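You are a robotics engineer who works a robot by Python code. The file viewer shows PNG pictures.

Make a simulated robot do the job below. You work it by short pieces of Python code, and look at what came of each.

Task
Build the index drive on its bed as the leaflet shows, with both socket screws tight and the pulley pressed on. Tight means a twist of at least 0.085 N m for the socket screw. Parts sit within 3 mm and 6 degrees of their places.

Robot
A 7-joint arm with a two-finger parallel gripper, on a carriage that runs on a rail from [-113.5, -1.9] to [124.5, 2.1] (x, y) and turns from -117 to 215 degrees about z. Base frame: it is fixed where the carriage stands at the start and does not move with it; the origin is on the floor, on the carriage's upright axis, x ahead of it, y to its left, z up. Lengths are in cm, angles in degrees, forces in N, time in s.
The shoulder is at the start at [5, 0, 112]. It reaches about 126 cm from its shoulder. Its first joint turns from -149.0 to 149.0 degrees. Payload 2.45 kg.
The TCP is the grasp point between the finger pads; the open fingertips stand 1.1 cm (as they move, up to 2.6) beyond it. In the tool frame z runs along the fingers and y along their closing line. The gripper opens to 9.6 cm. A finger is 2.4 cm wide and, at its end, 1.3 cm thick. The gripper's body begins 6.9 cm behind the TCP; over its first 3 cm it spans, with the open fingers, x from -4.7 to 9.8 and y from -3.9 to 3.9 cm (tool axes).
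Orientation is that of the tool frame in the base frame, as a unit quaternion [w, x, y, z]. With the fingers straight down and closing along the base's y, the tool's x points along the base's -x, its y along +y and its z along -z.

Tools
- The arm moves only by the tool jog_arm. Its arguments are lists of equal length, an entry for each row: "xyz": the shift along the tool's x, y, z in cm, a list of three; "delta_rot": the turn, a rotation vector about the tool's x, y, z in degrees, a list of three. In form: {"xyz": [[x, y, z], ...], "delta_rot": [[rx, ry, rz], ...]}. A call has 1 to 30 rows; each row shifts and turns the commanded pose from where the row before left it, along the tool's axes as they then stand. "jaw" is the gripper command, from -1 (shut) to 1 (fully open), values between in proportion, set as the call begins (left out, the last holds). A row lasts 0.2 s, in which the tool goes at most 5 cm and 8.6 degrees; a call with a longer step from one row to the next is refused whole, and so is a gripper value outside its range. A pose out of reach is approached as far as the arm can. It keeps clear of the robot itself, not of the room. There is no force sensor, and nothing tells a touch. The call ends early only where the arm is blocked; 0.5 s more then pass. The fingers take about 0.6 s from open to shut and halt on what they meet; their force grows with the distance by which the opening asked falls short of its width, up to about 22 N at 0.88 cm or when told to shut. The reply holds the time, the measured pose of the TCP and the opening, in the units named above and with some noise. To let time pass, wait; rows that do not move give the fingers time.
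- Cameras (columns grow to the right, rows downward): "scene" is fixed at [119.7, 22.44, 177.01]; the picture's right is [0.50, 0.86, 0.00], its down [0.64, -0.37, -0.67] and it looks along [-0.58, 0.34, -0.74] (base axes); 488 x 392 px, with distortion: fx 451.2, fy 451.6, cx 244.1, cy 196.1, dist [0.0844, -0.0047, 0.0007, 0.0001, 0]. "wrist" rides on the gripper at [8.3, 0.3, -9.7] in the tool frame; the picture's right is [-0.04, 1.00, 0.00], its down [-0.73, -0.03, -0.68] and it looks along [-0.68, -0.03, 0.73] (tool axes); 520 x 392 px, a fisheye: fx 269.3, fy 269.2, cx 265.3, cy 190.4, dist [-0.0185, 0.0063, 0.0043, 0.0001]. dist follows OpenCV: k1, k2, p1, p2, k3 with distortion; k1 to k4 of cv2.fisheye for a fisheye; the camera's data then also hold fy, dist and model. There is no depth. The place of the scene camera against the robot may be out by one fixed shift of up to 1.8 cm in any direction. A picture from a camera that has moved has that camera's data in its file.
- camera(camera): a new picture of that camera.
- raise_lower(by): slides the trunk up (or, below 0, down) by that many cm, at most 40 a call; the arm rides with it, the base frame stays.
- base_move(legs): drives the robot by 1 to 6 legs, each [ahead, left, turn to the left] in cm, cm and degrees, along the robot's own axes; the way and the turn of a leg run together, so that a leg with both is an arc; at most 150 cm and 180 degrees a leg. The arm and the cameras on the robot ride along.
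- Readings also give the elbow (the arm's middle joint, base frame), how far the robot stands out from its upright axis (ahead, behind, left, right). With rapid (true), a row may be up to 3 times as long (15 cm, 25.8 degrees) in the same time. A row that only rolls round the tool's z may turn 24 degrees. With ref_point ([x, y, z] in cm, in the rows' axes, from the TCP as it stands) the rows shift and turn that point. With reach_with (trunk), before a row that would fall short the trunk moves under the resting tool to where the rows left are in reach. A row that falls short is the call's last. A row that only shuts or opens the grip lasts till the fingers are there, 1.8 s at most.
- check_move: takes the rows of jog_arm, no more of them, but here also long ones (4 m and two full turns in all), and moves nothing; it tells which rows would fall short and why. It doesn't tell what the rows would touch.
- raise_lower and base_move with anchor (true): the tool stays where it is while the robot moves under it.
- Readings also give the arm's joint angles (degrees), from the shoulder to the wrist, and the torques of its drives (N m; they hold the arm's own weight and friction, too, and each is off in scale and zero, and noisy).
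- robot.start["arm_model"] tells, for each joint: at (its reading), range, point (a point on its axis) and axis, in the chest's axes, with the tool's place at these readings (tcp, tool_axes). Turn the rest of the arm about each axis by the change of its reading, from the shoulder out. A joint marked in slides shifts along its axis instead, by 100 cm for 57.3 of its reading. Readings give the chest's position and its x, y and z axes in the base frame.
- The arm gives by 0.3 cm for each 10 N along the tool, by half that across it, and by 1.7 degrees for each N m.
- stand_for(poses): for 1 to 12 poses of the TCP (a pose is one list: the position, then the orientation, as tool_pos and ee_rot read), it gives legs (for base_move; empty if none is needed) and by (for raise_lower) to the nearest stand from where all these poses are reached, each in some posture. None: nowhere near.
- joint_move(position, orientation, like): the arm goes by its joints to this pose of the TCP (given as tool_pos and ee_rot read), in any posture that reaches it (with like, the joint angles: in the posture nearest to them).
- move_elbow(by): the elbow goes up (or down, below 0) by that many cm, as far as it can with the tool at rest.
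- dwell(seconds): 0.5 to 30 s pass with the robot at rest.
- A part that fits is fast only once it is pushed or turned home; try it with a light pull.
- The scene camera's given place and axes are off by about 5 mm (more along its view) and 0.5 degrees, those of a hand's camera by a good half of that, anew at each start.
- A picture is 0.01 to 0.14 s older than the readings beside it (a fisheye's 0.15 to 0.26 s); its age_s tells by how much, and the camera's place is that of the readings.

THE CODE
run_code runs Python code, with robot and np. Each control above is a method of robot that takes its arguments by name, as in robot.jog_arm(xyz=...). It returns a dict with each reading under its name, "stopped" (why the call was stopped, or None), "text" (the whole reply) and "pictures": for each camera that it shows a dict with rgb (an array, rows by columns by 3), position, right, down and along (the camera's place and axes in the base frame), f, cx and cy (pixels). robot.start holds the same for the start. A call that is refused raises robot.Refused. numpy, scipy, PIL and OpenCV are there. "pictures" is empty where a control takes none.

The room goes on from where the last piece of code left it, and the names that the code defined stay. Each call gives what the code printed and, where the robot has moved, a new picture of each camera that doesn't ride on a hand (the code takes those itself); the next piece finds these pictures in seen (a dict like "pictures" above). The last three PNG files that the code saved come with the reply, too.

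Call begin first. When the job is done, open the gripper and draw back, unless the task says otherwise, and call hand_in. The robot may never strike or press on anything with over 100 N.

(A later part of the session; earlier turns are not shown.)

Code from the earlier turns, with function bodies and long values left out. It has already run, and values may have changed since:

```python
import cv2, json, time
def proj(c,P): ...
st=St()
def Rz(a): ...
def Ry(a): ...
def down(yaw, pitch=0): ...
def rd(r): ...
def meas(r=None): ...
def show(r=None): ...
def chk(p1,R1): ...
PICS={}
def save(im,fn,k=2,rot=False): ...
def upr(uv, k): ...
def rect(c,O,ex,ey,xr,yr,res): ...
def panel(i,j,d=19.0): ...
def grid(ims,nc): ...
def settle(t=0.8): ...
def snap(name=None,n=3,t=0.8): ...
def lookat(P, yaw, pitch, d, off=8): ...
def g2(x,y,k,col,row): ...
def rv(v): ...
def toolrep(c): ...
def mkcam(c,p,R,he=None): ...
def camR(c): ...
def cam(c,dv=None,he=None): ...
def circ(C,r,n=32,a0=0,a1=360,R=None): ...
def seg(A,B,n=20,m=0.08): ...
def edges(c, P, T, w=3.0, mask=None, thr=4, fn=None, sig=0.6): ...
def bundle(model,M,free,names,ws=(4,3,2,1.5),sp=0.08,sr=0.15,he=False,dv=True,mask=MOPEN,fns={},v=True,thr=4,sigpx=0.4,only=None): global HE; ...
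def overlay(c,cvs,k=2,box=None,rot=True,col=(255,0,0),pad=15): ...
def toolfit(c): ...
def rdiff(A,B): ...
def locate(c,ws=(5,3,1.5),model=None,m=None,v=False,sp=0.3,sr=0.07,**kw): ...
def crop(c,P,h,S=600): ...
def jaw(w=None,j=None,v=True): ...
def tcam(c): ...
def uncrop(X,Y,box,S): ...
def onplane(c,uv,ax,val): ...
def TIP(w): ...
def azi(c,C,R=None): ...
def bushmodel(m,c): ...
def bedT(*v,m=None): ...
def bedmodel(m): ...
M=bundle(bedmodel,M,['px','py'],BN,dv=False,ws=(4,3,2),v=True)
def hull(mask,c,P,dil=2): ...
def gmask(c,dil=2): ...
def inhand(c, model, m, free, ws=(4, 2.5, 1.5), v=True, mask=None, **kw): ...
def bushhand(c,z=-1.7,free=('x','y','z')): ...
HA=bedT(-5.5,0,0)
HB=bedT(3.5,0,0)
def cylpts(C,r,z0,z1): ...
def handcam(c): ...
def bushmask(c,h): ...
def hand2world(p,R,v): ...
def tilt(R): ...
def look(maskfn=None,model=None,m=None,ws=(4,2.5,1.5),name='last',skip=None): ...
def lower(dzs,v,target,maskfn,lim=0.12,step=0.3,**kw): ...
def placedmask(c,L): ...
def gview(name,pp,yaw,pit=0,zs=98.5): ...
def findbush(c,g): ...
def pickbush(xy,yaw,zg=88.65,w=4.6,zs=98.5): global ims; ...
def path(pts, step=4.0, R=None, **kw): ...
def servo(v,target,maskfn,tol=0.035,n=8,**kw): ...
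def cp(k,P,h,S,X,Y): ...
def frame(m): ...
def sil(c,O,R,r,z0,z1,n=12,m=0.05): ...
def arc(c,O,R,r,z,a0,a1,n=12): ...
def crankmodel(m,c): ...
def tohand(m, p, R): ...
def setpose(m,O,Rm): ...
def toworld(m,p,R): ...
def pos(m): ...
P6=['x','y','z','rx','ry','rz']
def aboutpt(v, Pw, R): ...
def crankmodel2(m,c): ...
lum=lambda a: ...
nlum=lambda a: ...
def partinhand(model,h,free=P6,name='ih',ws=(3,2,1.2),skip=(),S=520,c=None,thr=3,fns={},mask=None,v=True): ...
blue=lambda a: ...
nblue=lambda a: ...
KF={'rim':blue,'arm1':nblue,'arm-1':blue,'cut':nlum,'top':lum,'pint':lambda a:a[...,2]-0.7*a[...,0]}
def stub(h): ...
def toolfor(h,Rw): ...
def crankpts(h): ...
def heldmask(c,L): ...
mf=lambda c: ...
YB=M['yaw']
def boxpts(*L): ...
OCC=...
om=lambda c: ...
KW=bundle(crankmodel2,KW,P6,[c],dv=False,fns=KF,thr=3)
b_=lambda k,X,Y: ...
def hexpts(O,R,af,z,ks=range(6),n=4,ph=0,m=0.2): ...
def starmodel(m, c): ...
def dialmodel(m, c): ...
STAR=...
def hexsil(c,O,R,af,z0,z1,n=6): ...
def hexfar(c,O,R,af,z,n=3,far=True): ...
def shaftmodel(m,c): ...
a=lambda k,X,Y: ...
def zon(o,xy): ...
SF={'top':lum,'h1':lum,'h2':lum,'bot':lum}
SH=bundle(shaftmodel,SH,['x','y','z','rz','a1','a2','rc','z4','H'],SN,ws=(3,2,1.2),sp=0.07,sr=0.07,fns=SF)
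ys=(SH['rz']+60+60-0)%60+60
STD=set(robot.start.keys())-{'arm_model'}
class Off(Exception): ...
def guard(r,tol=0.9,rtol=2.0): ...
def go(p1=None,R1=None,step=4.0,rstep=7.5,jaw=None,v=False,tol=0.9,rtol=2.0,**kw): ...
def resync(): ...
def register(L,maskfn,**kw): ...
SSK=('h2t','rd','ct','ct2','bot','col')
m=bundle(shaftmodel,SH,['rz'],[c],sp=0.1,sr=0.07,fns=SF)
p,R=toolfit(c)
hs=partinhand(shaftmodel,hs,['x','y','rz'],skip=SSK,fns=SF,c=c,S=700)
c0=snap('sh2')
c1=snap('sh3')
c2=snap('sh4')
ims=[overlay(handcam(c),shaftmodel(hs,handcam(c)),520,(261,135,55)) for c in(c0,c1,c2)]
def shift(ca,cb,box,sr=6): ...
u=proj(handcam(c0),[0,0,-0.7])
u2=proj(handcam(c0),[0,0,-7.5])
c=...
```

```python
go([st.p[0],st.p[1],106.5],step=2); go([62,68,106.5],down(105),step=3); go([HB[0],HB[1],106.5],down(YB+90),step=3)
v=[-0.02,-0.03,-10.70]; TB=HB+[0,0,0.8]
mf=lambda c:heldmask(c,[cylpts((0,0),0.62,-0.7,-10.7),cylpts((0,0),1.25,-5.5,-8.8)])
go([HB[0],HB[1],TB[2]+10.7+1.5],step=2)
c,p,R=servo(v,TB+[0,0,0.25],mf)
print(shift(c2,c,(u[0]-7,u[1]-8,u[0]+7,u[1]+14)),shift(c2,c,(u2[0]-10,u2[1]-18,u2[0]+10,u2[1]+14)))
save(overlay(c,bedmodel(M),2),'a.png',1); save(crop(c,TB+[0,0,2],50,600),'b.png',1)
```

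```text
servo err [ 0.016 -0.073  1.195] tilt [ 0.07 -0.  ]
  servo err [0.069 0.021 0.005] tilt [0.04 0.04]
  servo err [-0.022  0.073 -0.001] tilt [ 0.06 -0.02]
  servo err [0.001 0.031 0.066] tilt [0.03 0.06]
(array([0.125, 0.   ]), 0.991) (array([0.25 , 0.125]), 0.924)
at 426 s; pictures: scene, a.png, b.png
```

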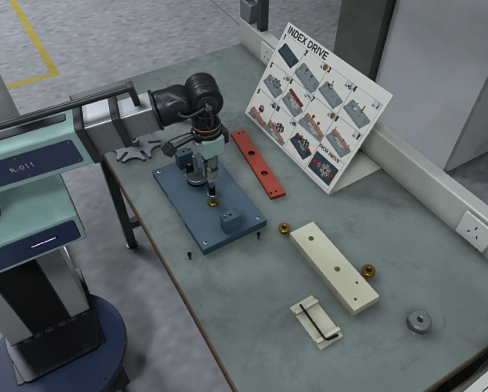

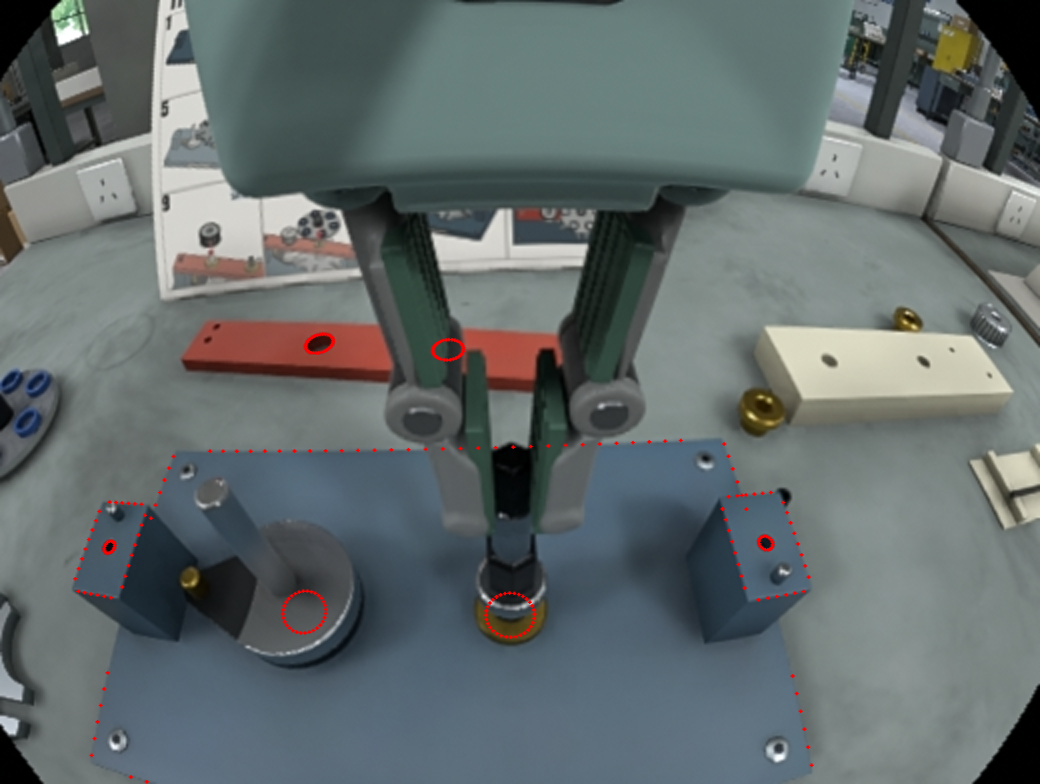

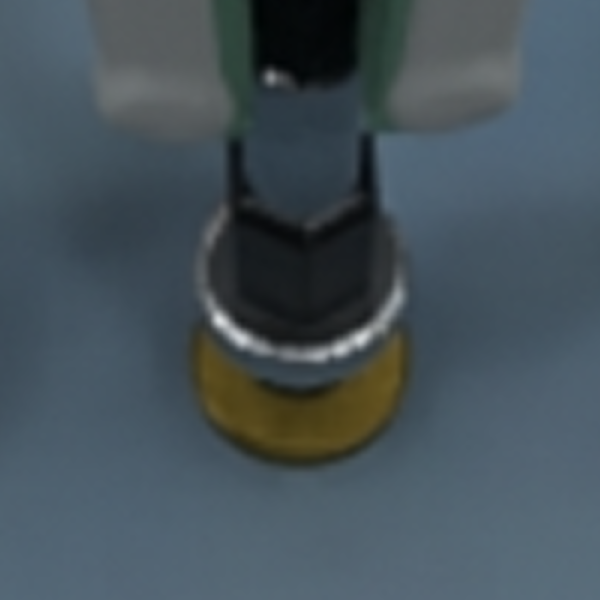

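```python
c,p,R=lower([0.35,0.2,0.25,0.4,0.4,0.3,0.25,0.15,0.15,0.1],v,TB,mf,lim=0.1)
print(shift(c2,c,(u[0]-7,u[1]-8,u[0]+7,u[1]+14)),shift(c2,c,(u2[0]-10,u2[1]-18,u2[0]+10,u2[1]+14)))
save(crop(c,TB+[0,0,2],50,600),'b.png',1)
```

```text
down 0.35 pt [ 0.     0.042 -0.032] lag 0.002 tilt [0.01 0.03] tq 19.9 grip 1.05
  down 0.20 pt [-0.     0.043 -0.263] lag -0.029 tilt [0.03 0.01] tq 19.01 grip 1.05
  down 0.25 pt [ 0.009  0.059 -0.478] lag 0.006 tilt [0.03 0.05] tq 19.62 grip 1.05
  down 0.40 pt [ 0.007  0.062 -0.852] lag 0.032 tilt [0.01 0.01] tq 19.34 grip 1.05
  down 0.40 pt [-0.01   0.043 -1.319] lag -0.034 tilt [ 0.03 -0.01] tq 19.16 grip 1.05
  down 0.30 pt [-0.002  0.051 -1.566] lag 0.019 tilt [0.05 0.03] tq 19.3 grip 1.05
  down 0.25 pt [-0.001  0.058 -1.778] lag 0.057 tilt [0.04 0.03] tq 18.95 grip 1.05
  down 0.15 pt [-0.004  0.06  -1.783] lag 0.202 tilt [0.08 0.06] tq 15.89 grip 1.05
  contact
(array([ 0.   , -0.125]), 0.985) (array([0.25 , 0.125]), 0.921)
at 436 s; pictures: scene, b.png
```

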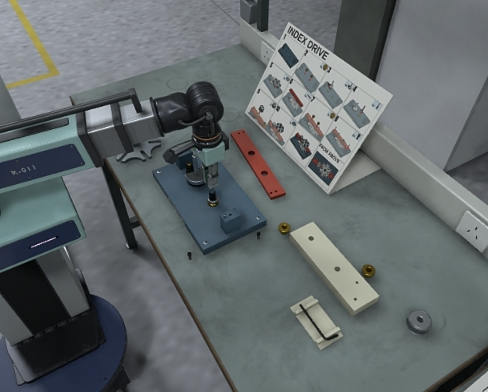

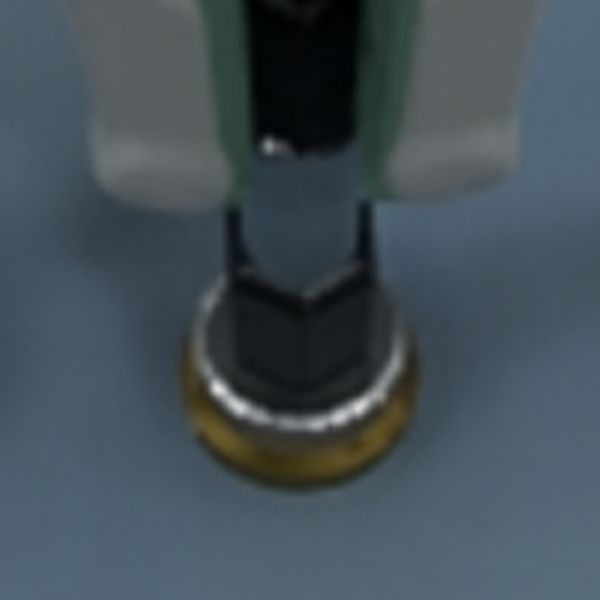

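```python
go(st.p+[0,0,0.12]); jaw(1.5); jaw(3.0); go(st.p+[0,0,5],step=1.5); jaw(9.6)
OCC+= [(HB,1.25,HB[2],HB[2]+4.3),(HB,0.62,HB[2],HB[2]+9.1)]
ims=[]
for i,(pp,yaw) in enumerate([((44,53,101),90),((45,52,101),40),((43,53,101),140),((46,54,101),0)]):
    go(pp,down(yaw)); c,p,R=look(om,name='as%d'%i); c['mask']=gmask(c)
AS=['as%d'%i for i in range(4)]
for k in AS: PICS[k]['skip']=('stub','stubb','tip')
KW=bundle(crankmodel2,KW,P6,AS,dv=False,fns=KF,thr=3); print(pos(KW)-HA)
ims=[overlay(k,crankmodel2(KW,cam(k)),390,'auto') for k in AS]
SW=dict(SH); SW.update(x=HB[0],y=HB[1],z=HB[2]+9.0,rz=YB+30,a1=0.96,a2=1.56)
for k in AS: PICS[k]['skip']=SSK
SW=bundle(shaftmodel,SW,P6,AS,dv=False,fns=SF,thr=3); print(pos(SW)-HB)
ims+=[overlay(k,shaftmodel(SW,cam(k)),390,'auto') for k in AS]
save(grid(ims,4),'a.png',1)
```

```text
grip 1.45 
grip 2.98 
grip 9.58 
x=39.042(0.006) y=53.693(0.007) z=96.731(0.011) rx=-0.270(0.065) ry=-0.228(0.065) rz=181.050(0.155)
   as0 120 med|e| 0.35 
   as1 117 med|e| 0.19 
   as2 109 med|e| 0.28 
   as3 48 med|e| 0.79 
[-0.023  0.067  9.412]
x=48.070(0.006) y=53.889(0.007) z=96.215(0.015) rx=-0.225(0.135) ry=-0.057(0.128) rz=32.094(1.054)
   as0 33 med|e| 0.20 
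   as1 29 med|e| 0.25 
   as2 33 med|e| 0.13 
   as3 33 med|e| 0.15 
[0.006 0.089 8.897]
at 455 s; pictures: scene, a.png
```

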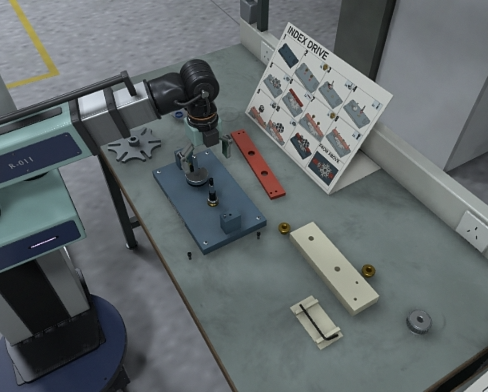

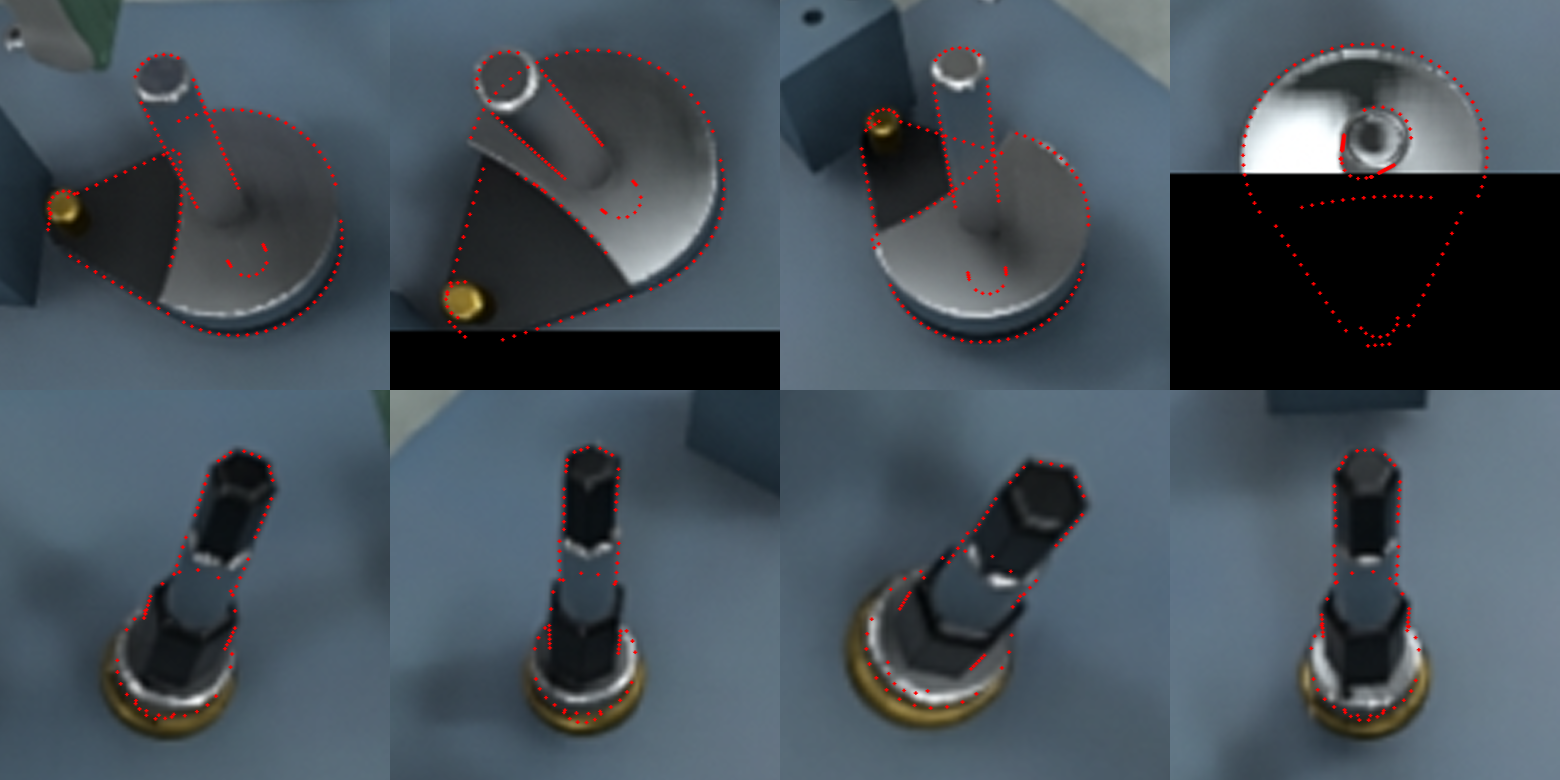

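```python
go([st.p[0],st.p[1],104]); go([32,52,104],down(68)); go([STAR['x'],STAR['y'],102],down(STAR['rz']+60)); jaw(5.5)
go([STAR['x'],STAR['y'],93],step=2,v=True)
def starlook(m,ws=(4,2.5,1.5),free=[],sp=0.12):
    c=snap('last'); c['mask']=gmask(c,1); m=bundle(starmodel,m,free,[c],sp=sp,sr=0.07,ws=ws); p,R=toolfit(c); print(p-st.p,rdiff(R,st.R)); return c,p,R,m
c,p,R,m=starlook(STAR); ims=[overlay(c,starmodel(STAR,cam(c)),700,'auto')]
zg=STAR['z']-1.5+2.55
go(np.array([STAR['x'],STAR['y'],zg])-(p-st.p),step=1); c,p,R,m=starlook(STAR); hst=tohand(STAR,p,R); print({k:round(hst[k],3) for k in P6})
ims+=[overlay(c,starmodel(STAR,cam(c)),700,'auto')]; save(grid(ims,2),'a.png',1)
```

```text
grip 5.56 
t 462.3 pos [14.65 44.67 93.12] err [0.12  0.028 0.12 ] rerr [ 0.   -0.41  0.14] grip 5.56 J [-115.3, 93.2, 0.8, 0.8, -0.4, -93.2, 47.6]  

    136 med|e| 0.12 [ 0.006 -0.108  0.043 -0.005  0.018 -0.011]
[0.073 0.017 0.116] [ 0.129 -0.337  0.072]

    126 med|e| 0.13 [-0.008  0.066  0.166  0.036 -0.006  0.005]
[ 0.066 -0.003  0.093] [ 0.045 -0.273  0.105]
{'x': np.float64(0.018), 'y': np.float64(0.005), 'z': np.float64(-1.028), 'rx': np.float64(0.236), 'ry': np.float64(0.145), 'rz': np.float64(-60.105)}
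at 466 s; pictures: scene, a.png
```

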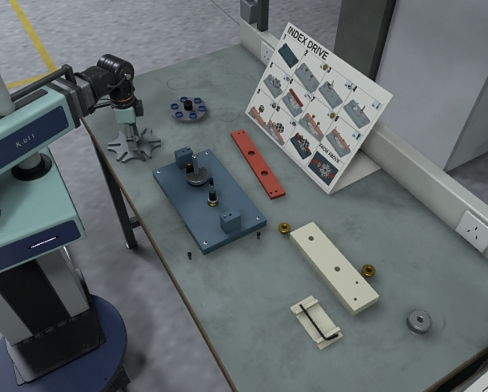

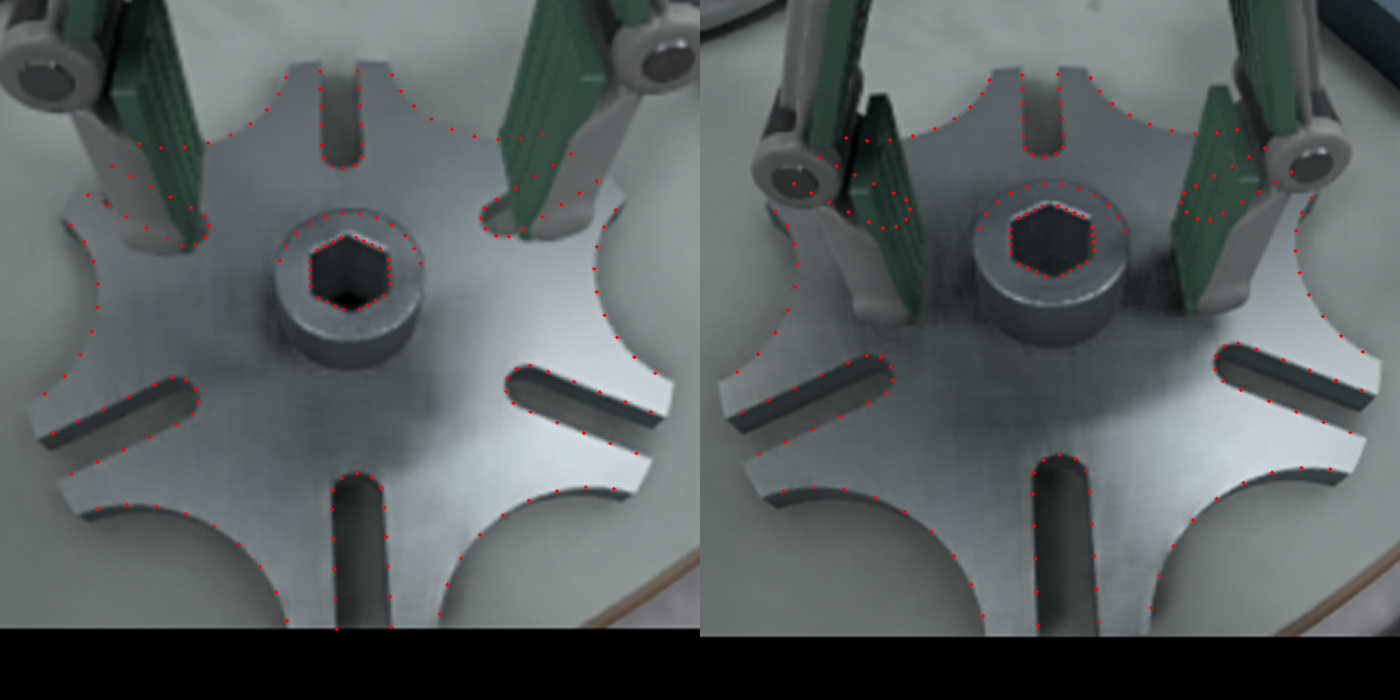

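```python
ims=[]; jaw(3.6); jaw(j=-1); print(st.last['joint torques'])
hst=partinhand(starmodel,hst,S=700)
go(st.p+[0,0,2],step=0.5,v=True); hst=partinhand(starmodel,hst,S=700,ws=(4,3,2,1.2)); print(st.last['joint torques'],st.last['grip_width'])
save(grid(ims,2),'a.png',1)
```

```text
grip 3.57 
grip 2.92 
[-0.81, 17.17, -2.06, -2.72, 0.06, -0.23, -0.12]
x=0.020(0.006) y=-0.002(0.004) z=-1.038(0.010) rx=0.164(0.092) ry=0.245(0.124) rz=-60.053(0.038)
    128 med|e| 0.13 
t 469.9 pos [14.63 44.61 90.69] err [ 0.173 -0.015 -0.044] rerr [ 0.   -0.41  0.14] grip 2.92 J [-115.4, 90.5, 0.8, 0.8, -0.4, -90.6, 47.7]  
x=0.019(0.007) y=0.004(0.004) z=-1.044(0.011) rx=0.130(0.098) ry=0.239(0.126) rz=-60.038(0.040)
    127 med|e| 0.16 
[-0.91, 21.23, 0.69, -1.0, 0.16, -0.24, -0.24] 2.92
at 471 s; pictures: scene, a.png
```

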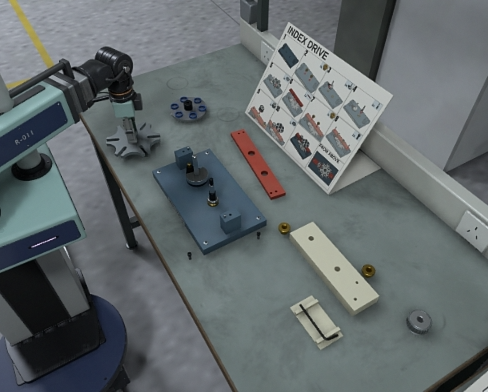

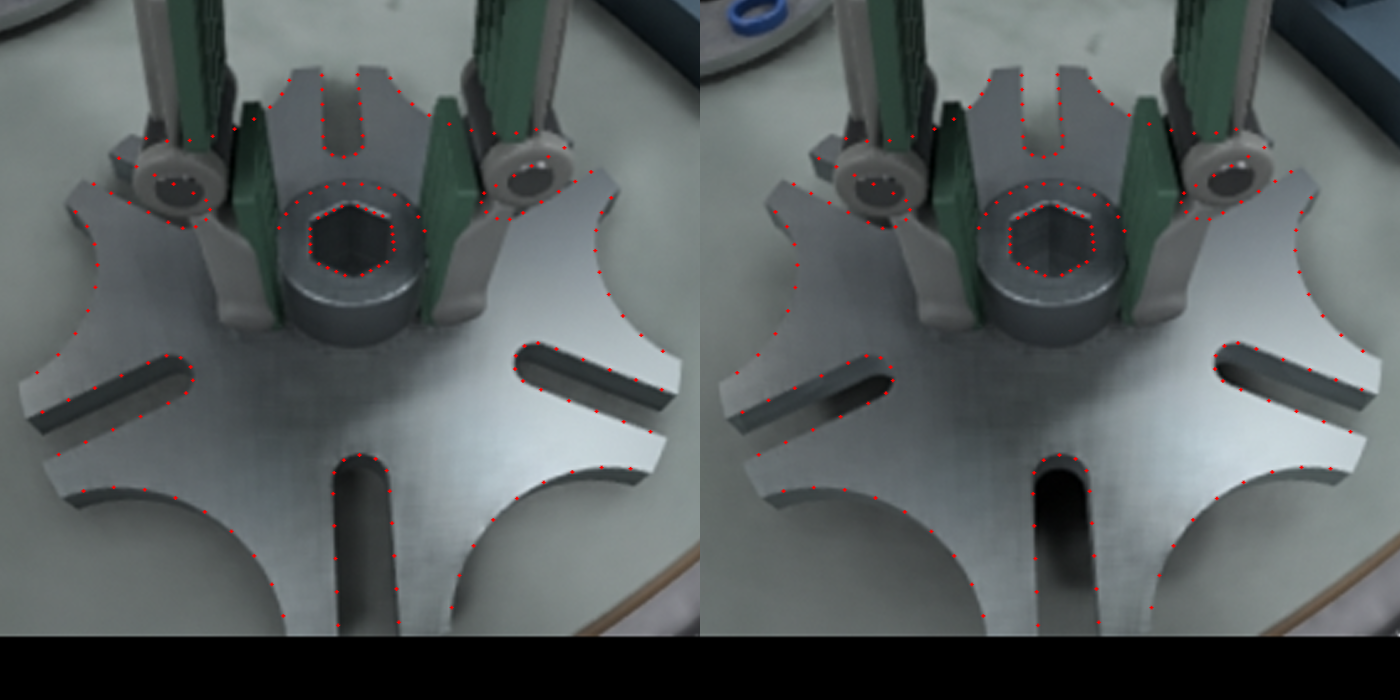

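```python
go([st.p[0],st.p[1],103],step=2); go([30,51,103],down(80),step=2.5)
R1=toolfor(hst,Rz(YB+30)); v=pos(hst)-frame(hst)[:,2]*2.68; TS=HB+[0,0.055,0]
go(aboutpt(v,TS+[0,0,11.8],R1),R1,step=2.5,v=True)
def starpts(h): return [pos(h)+cylpts((0,0),8.05,-1.7,-2.7)@frame(h).T]
mf=lambda c:heldmask(c,starpts(hst))
c,p,R=look(mf); ims=[]; hst=partinhand(starmodel,hst,S=700,c=dict(c)); v=pos(hst)-frame(hst)[:,2]*2.68
wm=toworld(hst,p,R); print(hand2world(p,R,v)-TS,[round(wm[k],2) for k in P6],c['dv'])
im=c['rgb'].copy(); save(overlay(c,bedmodel(M),2),'a.png',1)
```

```text
t 476.8 pos [ 48.03  53.97 102.94] err [-0.036  0.138  0.098] rerr [-0.16  0.05 -0.18] grip 2.92 J [-76.5, 103.0, 2.9, 2.9, 0.0, -102.9, -14.4]  
x=0.024(0.007) y=0.000(0.005) z=-1.034(0.011) rx=0.268(0.096) ry=0.405(0.131) rz=-59.964(0.039)
    128 med|e| 0.15 
[ 0.057  0.013 11.854] [np.float64(48.13), np.float64(53.88), np.float64(101.85), np.float64(-0.33), np.float64(0.22), np.float64(31.04)] [ 0.07  -0.1    0.052  0.002 -0.01   0.016]
at 477 s; pictures: scene, a.png
```

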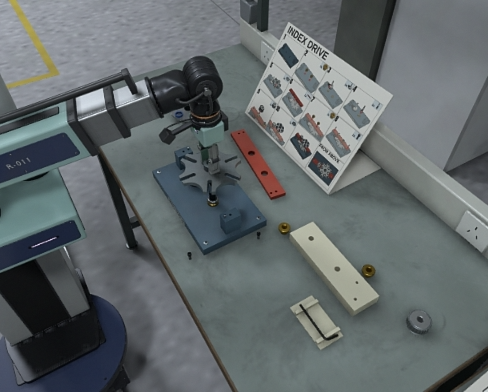

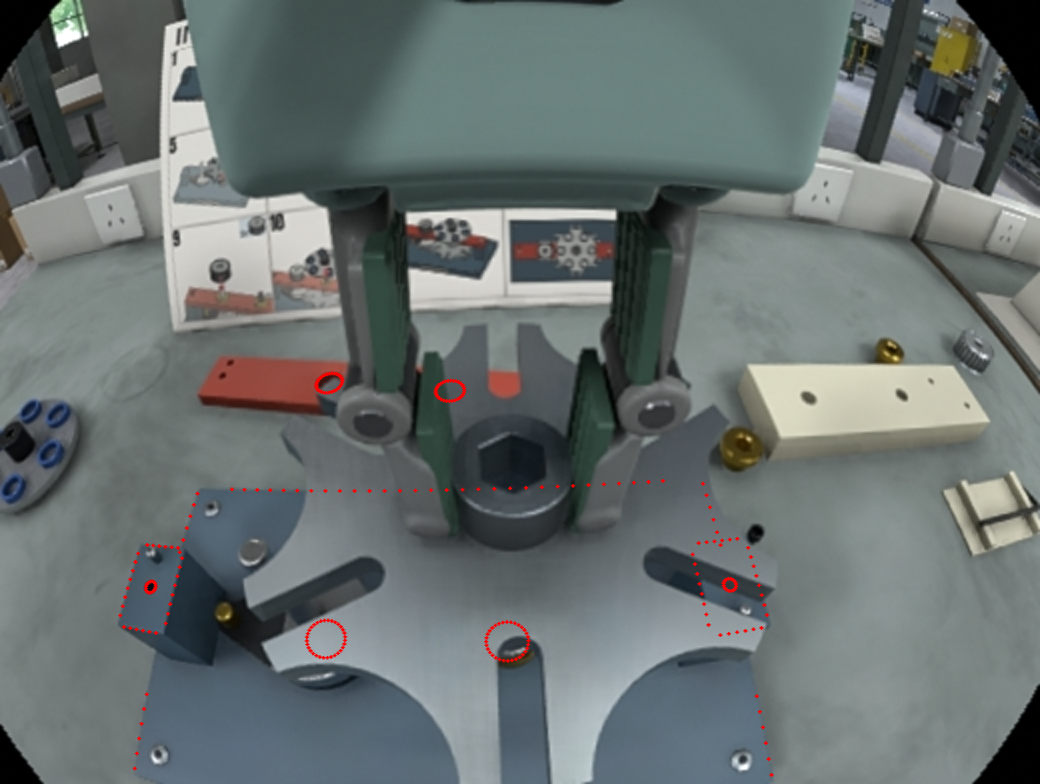

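```python
R1=toolfor(hst,Rz(YB+30)); go(aboutpt(v,TS+[0,0,9.6],R1),R1,step=1)
servo(v,TS+[0,0,9.5],mf,tol=0.08)
c,p,R=lower([0.9,1.5,1.5,0.9],v,TS,mf,lim=0.2,step=0.5)
c,p,R=servo(v,TS+[0,0,4.6],mf,tol=0.035)
ims=[]; h_=partinhand(starmodel,hst,S=700,c=dict(c)); wm=toworld(h_,p,R); print([round(wm[k],2) for k in P6])
save(overlay(c,bedmodel(M),2),'a.png',1)
```

```text
servo err [-0.004  0.078  0.126] tilt [ 0.45 -0.32]
  servo err [-0.017 -0.059  0.05 ] tilt [ 0.42 -0.35]
  down 0.90 pt [-0.02  -0.107  8.618] lag -0.025 tilt [ 0.41 -0.28] tq 24.2 grip 2.92
  down 1.50 pt [ 0.032 -0.145  7.103] lag -0.041 tilt [ 0.41 -0.27] tq 23.64 grip 2.92
  down 1.50 pt [ 0.017 -0.124  5.608] lag -0.036 tilt [ 0.45 -0.32] tq 23.31 grip 2.92
  down 0.90 pt [ 0.04  -0.043  4.695] lag -0.049 tilt [ 0.45 -0.36] tq 23.07 grip 2.92
  servo err [ 0.039 -0.052  0.092] tilt [ 0.44 -0.34]
  servo err [0.    0.071 0.01 ] tilt [ 0.43 -0.28]
  servo err [-0.016 -0.057  0.   ] tilt [ 0.42 -0.27]
  servo err [-0.021 -0.01  -0.029] tilt [ 0.43 -0.28]
x=0.019(0.007) y=0.003(0.005) z=-1.027(0.011) rx=0.219(0.093) ry=0.347(0.137) rz=-59.955(0.038)
    126 med|e| 0.12 
[np.float64(48.04), np.float64(53.84), np.float64(94.58), np.float64(0.08), np.float64(-0.06), np.float64(31.05)]
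at 493 s; pictures: scene, a.png
```

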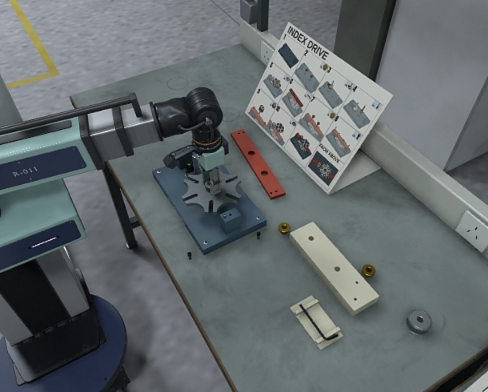

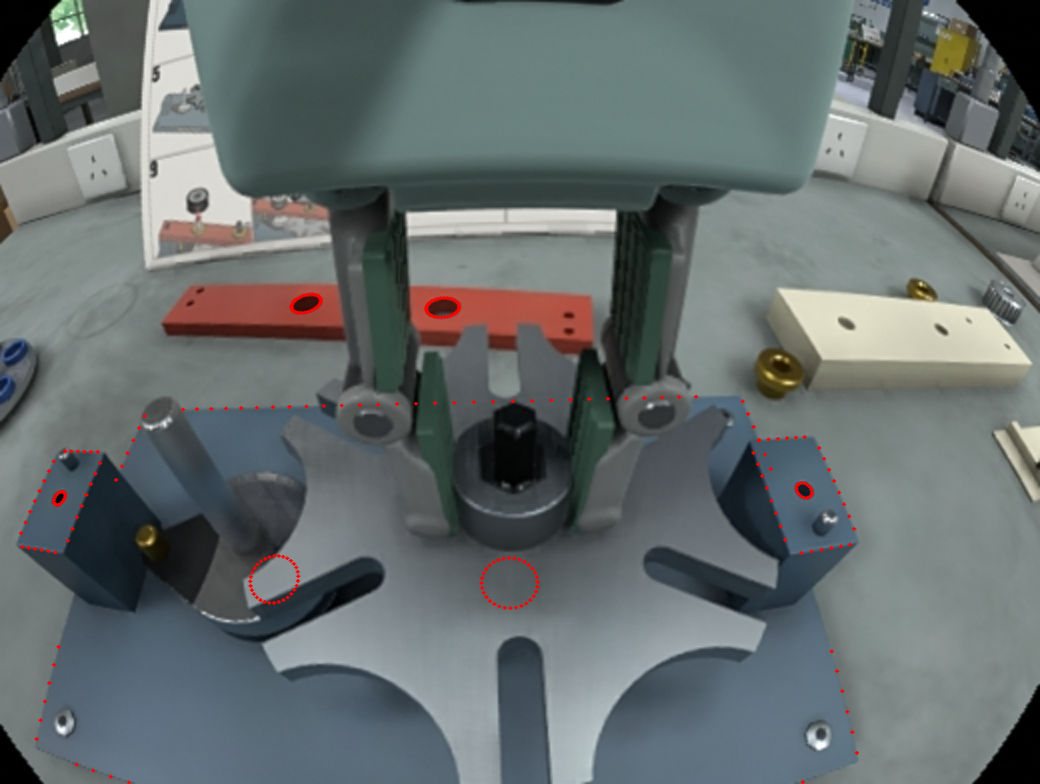

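```python
s_=dict(SW); s_.update(x=TS[0],y=TS[1],rx=0,ry=0,rz=31.1)
cv=shaftmodel(s_,cam(c)); cv={k:cv[k] for k in('top','h1','rd')}; cv['hex']=starmodel(wm,cam(c))['hex']
save(overlay(c,cv,800,(262,165,40)),'a.png',1)
```

```text
at 493 s; pictures: a.png
```

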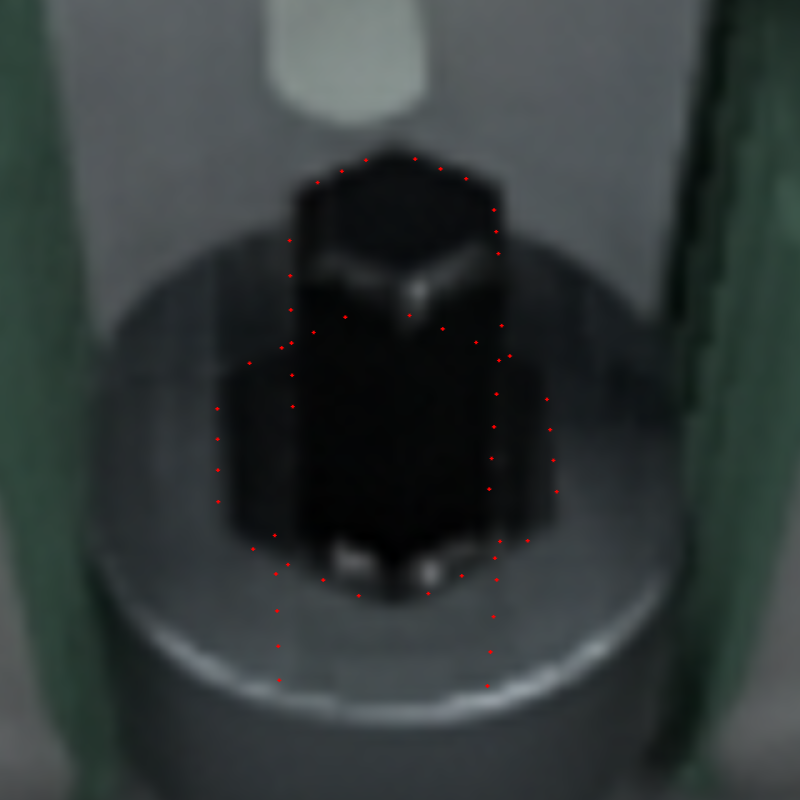

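```python
TS=HB+[0.025,0.06,0]
servo(v,TS+[0,0,4.55],mf,tol=0.03)
c,p,R=lower([0.25,0.2,0.25,0.4,0.35,0.2,0.2,0.25],v,TS,mf,lim=0.12)
ims=[]; h_=partinhand(starmodel,hst,S=700,c=dict(c)); wm=toworld(h_,p,R); print([round(wm[k],2) for k in P6])
save(c,'a.png',2,True)
```

```text
servo err [-0.043 -0.017  0.023] tilt [ 0.43 -0.27]
  servo err [-0.03  -0.008  0.017] tilt [ 0.44 -0.27]
  servo err [ 0.051 -0.02   0.008] tilt [ 0.46 -0.3 ]
  servo err [-0.039 -0.007  0.022] tilt [ 0.45 -0.37]
  servo err [-0.062  0.     0.009] tilt [ 0.45 -0.37]
  servo err [ 0.045  0.04  -0.018] tilt [ 0.48 -0.27]
  servo err [ 0.017  0.017 -0.008] tilt [ 0.47 -0.27]
  down 0.25 pt [0.007 0.038 4.271] lag -0.022 tilt [ 0.48 -0.31] tq 24.2 grip 2.87
  down 0.20 pt [-0.005  0.028  4.116] lag 0.023 tilt [ 0.44 -0.28] tq 24.01 grip 2.87
  down 0.25 pt [0.001 0.054 3.873] lag 0.030 tilt [ 0.4  -0.29] tq 23.9 grip 2.87
  down 0.40 pt [-0.011  0.052  3.394] lag -0.049 tilt [ 0.43 -0.3 ] tq 23.71 grip 2.87
  down 0.35 pt [0.037 0.017 3.092] lag -0.001 tilt [ 0.46 -0.33] tq 23.18 grip 2.87
  down 0.20 pt [0.047 0.052 2.918] lag 0.025 tilt [ 0.41 -0.28] tq 24.07 grip 2.87
  down 0.20 pt [0.011 0.008 2.677] lag -0.016 tilt [ 0.47 -0.32] tq 24.05 grip 2.87
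  down 0.25 pt [0.02  0.038 2.436] lag -0.007 tilt [ 0.44 -0.32] tq 24.25 grip 2.87
x=0.016(0.006) y=0.003(0.005) z=-1.023(0.010) rx=0.139(0.090) ry=0.310(0.130) rz=-59.976(0.041)
    118 med|e| 0.10 
[np.float64(48.1), np.float64(53.89), np.float64(92.45), np.float64(0.13), np.float64(-0.19), np.float64(31.01)]
at 513 s; pictures: scene, a.png
```

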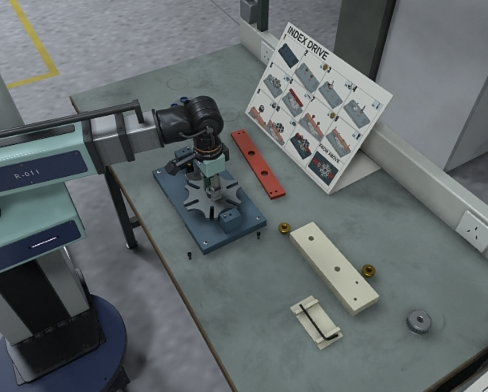

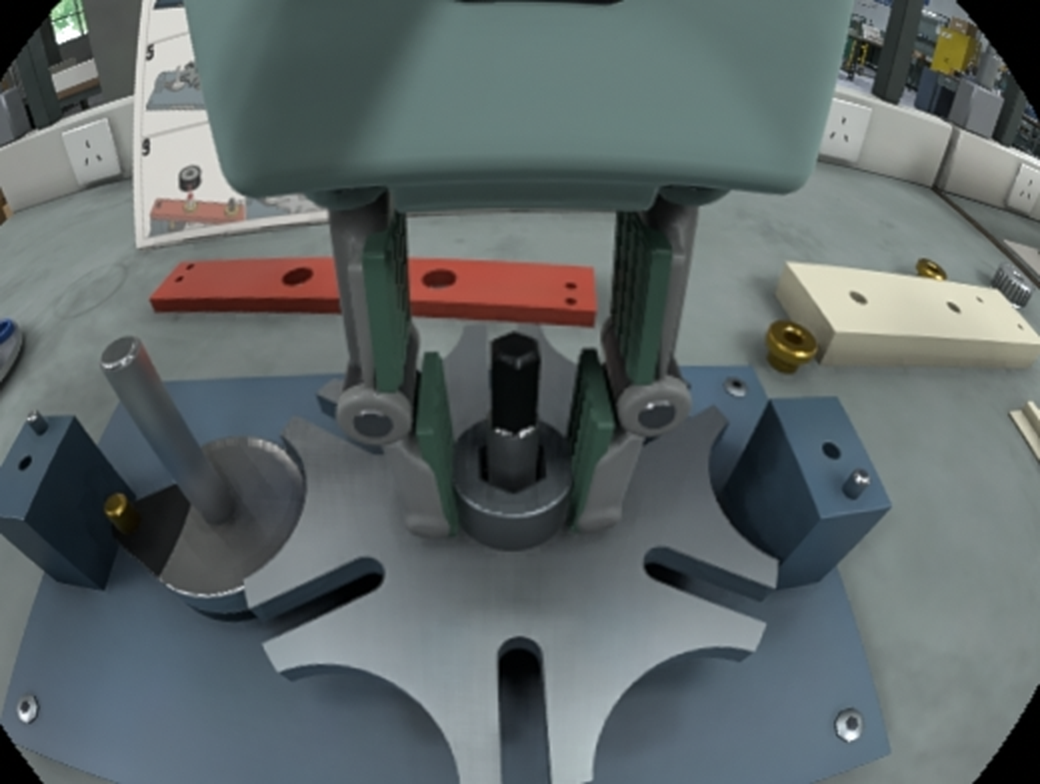

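```python
c,p,R=lower([0.3,0.2,0.15,0.15,0.15,0.1],v,TS,mf,lim=0.1)
ims=[]; h_=partinhand(starmodel,hst,S=700,c=dict(c)); wm=toworld(h_,p,R); print([round(wm[k],2) for k in P6])
```

```text
down 0.30 pt [-0.024 -0.007  2.095] lag -0.043 tilt [ 0.45 -0.39] tq 24.34 grip 2.87
  down 0.20 pt [0.009 0.035 1.947] lag 0.010 tilt [ 0.46 -0.29] tq 24.2 grip 2.87
  down 0.15 pt [0.013 0.05  1.812] lag 0.024 tilt [ 0.39 -0.31] tq 23.65 grip 2.87
  down 0.15 pt [0.013 0.047 1.799] lag 0.162 tilt [ 0.34 -0.28] tq 20.7 grip 2.87
  contact
x=0.017(0.006) y=0.003(0.005) z=-1.026(0.011) rx=0.149(0.095) ry=0.363(0.135) rz=-59.967(0.041)
    114 med|e| 0.11 
[np.float64(48.1), np.float64(53.9), np.float64(91.81), np.float64(-0.02), np.float64(-0.14), np.float64(31.01)]
at 518 s; pictures: scene
```

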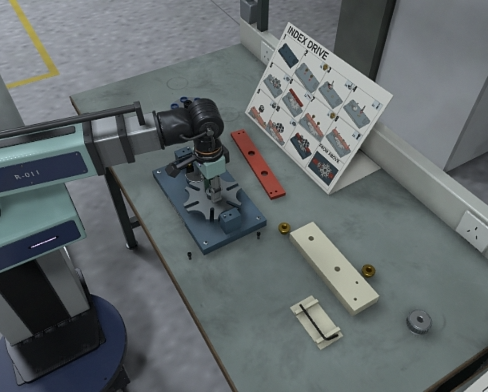

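```python
jaw(3.5); jaw(5.0); go(st.p+[0,0,10],step=2); jaw(9.6)
OCC+=[(HB,8.0,HB[2]+1.8,HB[2]+2.8),(HB,1.6,HB[2],HB[2]+4.5)]
ims=[]
for i,(pp,yaw) in enumerate([((44,55,103),90),((41,70,100),90),((34,72,96),20),((48,72,96),160),((52,54,102),50),((36,54,102),130)]):
    c=gview('br%d'%i,pp,yaw,0,zs=103); c['mask']=om(c); ims.append(c['rgb'][::-1,::-1])
save(grid(ims,2),'a.png',1.45)
```

```text
grip 3.47 
grip 5.03 
grip 9.55
at 552 s; pictures: scene, a.png
```

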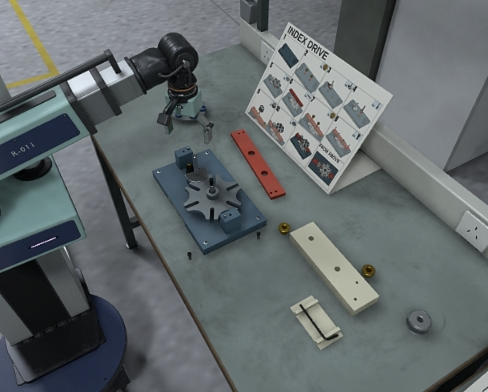

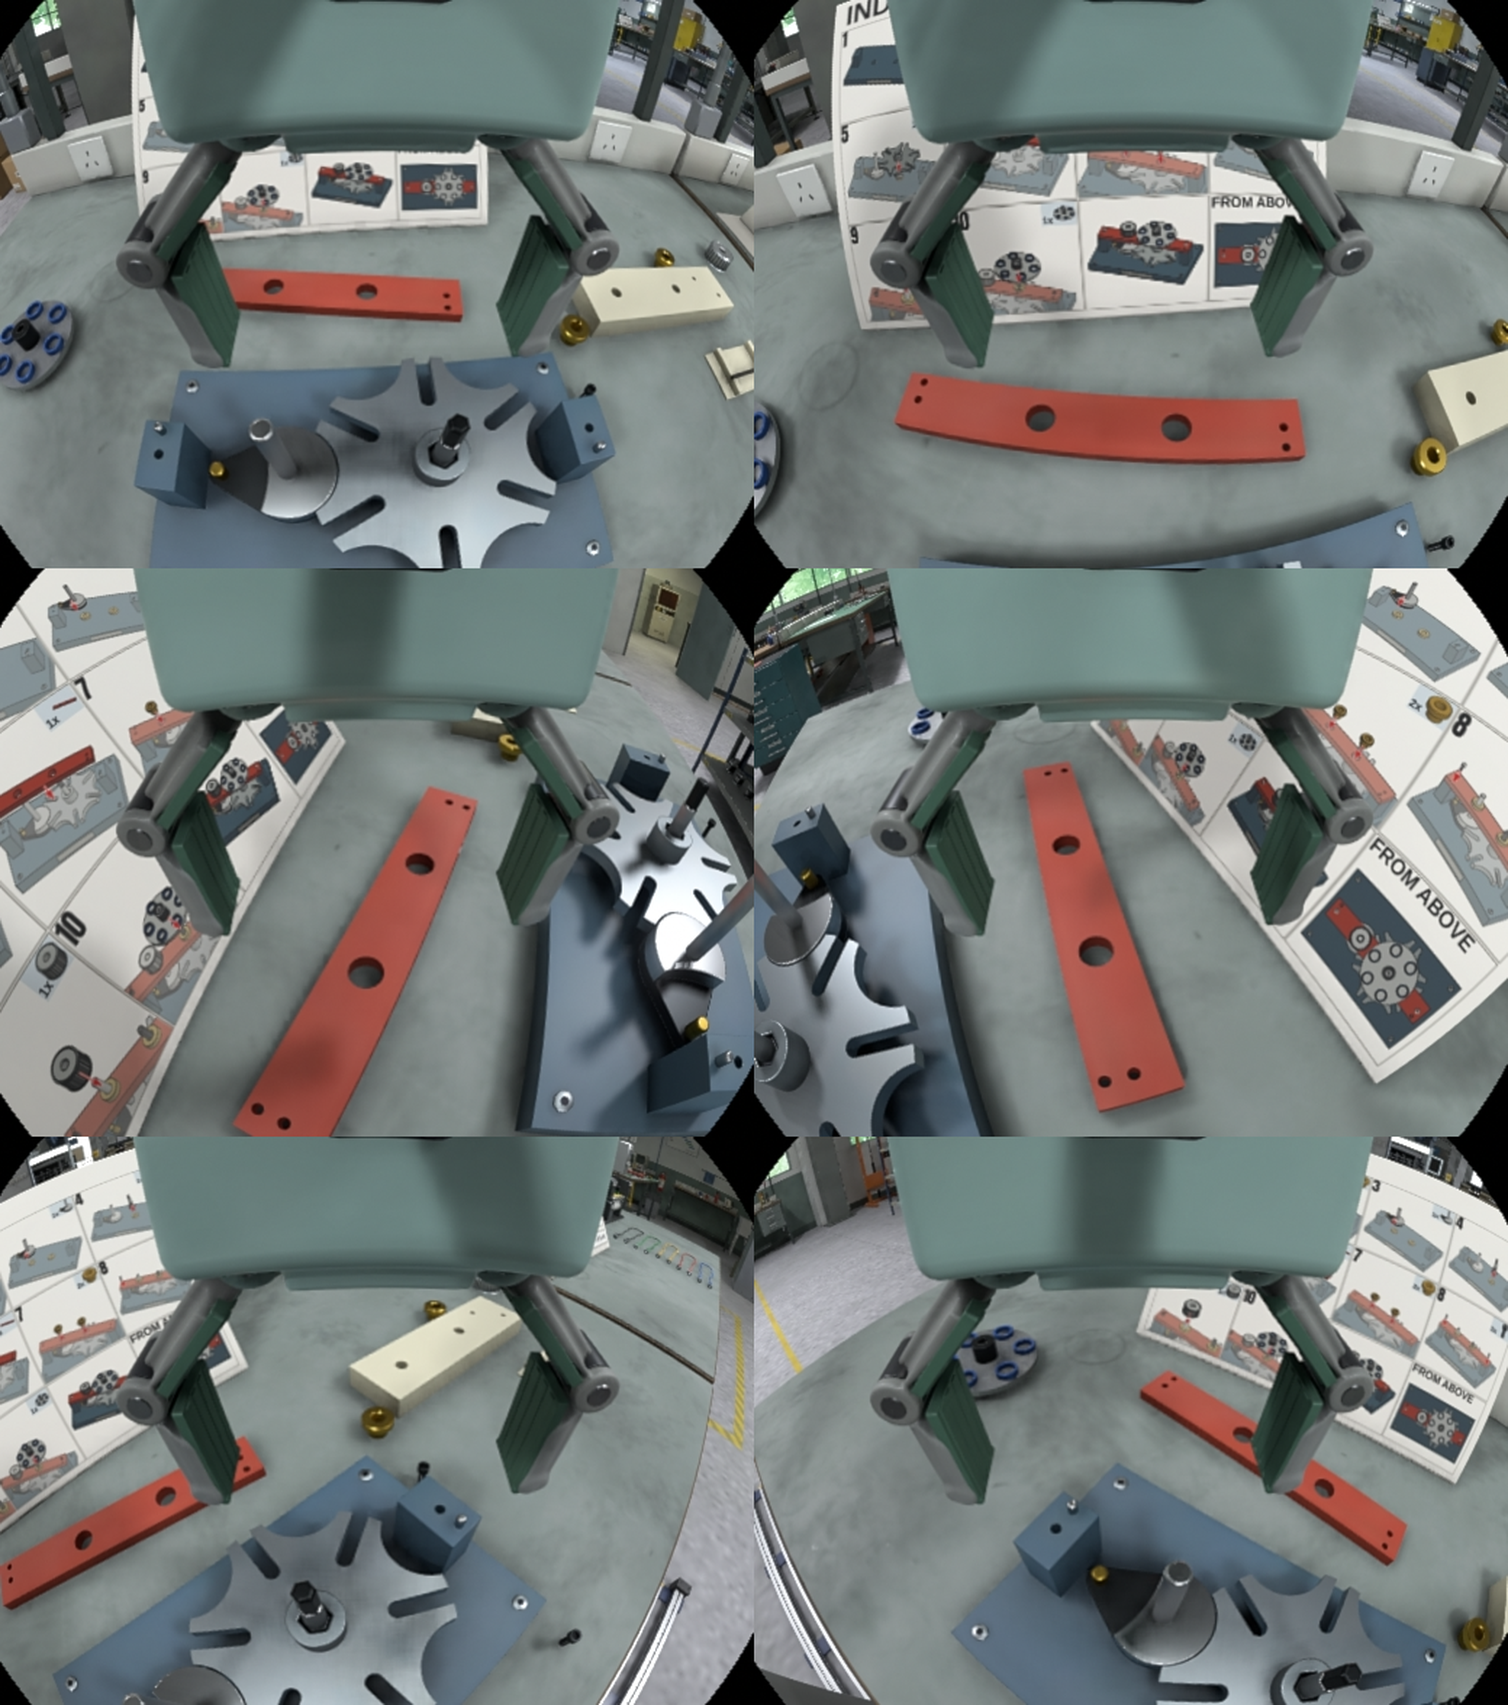

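```python
def bridgemodel(m,c):
    R=frame(m); O=pos(m); T=lambda *v:O+R@np.array(v,float); C=R.T@(c['position']-O); L,W,t=m['L'],m['W'],m['t']; cv={}
    cv['A']=circ(T(m['a'],0,0),m['r'],24,R=R); cv['B']=circ(T(m['b'],0,0),m['r'],24,R=R)
    for s in(-1,1):
        cv['s%d'%s]=circ(T(s*m['p'],0,0),m['rs'],12,R=R); cv['d%d'%s]=circ(T(s*m['dx'],-s*m['dy'],0),m['rd'],12,R=R)
    z=-t if C[1]<-W else 0; cv['e1']=seg(T(-L,-W,z),T(L,-W,z),30,0.03)
    z=-t if C[1]>W else 0; cv['e3']=seg(T(L,W,z),T(-L,W,z),30,0.03)
    z=-t if C[0]>L else 0; cv['e2']=seg(T(L,-W,z),T(L,W,z),6,0.15)
    z=-t if C[0]<-L else 0; cv['e4']=seg(T(-L,W,z),T(-L,-W,z),6,0.15)
    return cv
BR=dict(x=M['rx'],y=M['ry'],z=M['rz'],rx=0,ry=0,rz=M['ryaw'],a=-5.5,b=3.5,r=1.0,p=13,rs=0.33,dx=13,dy=1.4,rd=0.33,L=14.4,W=2.2,t=1.0)
nred=lambda a:a[...,1]-a[...,0]
BF={k:nred for k in('e1','e2','e3','e4')}
for k in('br0','br4','br5','br1','br2','br3'):
    bundle(bedmodel,M,[],[k],sp=0.1,sr=0.07,v=False)
BRN=['br0','br1','br2','br3','br4','br5','bed1','bed3','bed6']
BR=bundle(bridgemodel,BR,[k for k in BR if k not in('rx','ry','b')]+['b'],BRN,dv=False,fns=BF,ws=(3,2,1.5))
save(grid([overlay(k,bridgemodel(BR,cam(k)),760,'auto') for k in('br1','br2','br3','br0')],2),'a.png',1)
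def dowelmodel(m,c):
    cv={}
    for s in(-1,1):
        O=bedT(s*m['dx'],-s*m['dy'],5); cv['d%d'%s]=sil(c,O,np.eye(3),m['r'],0.05,m['h']-0.15,4); cv['t%d'%s]=arc(c,O,np.eye(3),m['r']-0.05,m['h']-0.03,130,230,4); cv['b%d'%s]=arc(c,O,np.eye(3),m['r'],0,-60,60,5)
    return cv
DW=dict(dx=13,dy=1.4,r=0.3,h=0.8)
DW=bundle(dowelmodel,DW,list(DW),['br0','br4','br5','as0','as1','as2','i0'],dv=False,ws=(2,1.5,1))
save(grid([overlay(k,dowelmodel(DW,cam(k)),300,(*proj(cam(k),bedT(s*13,-s*0.7,5.3)),25)) for k,s in[('br0',-1),('br0',1),('br4',1),('br5',-1),('i0',-1)]],5),'b.png',1)
```

```text
x=40.728(0.027) y=72.152(0.004) z=86.107(0.006) rz=-6.398(0.018) a=-5.193(0.027) r=0.997(0.003) p=13.520(0.014) rs=0.886(0.028) dx=13.556(0.013) dy=1.414(0.030) rd=0.859(0.023) L=14.410(0.032) W=2.200(0.004) t=1.106(0.012) b=3.818(0.027)
   br0 100 med|e| 0.09 
   br1 120 med|e| 0.12 
   br2 121 med|e| 0.12 
   br3 118 med|e| 0.12 
   br4 109 med|e| 0.08 
   br5 98 med|e| 0.07 
   bed1 90 med|e| 0.09 
   bed3 98 med|e| 0.06 
   bed6 121 med|e| 0.08 
dx=13.009(0.007) dy=1.491(0.006) r=0.274(0.005) h=0.778(0.018)
   br0 20 med|e| 0.12 
   br4 11 med|e| 0.20 
   br5 11 med|e| 0.21 
   as0 23 med|e| 0.18 
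   as1 13 med|e| 0.31 
   as2 11 med|e| 0.20 
   i0 24 med|e| 0.20
at 552 s; pictures: a.png, b.png
```

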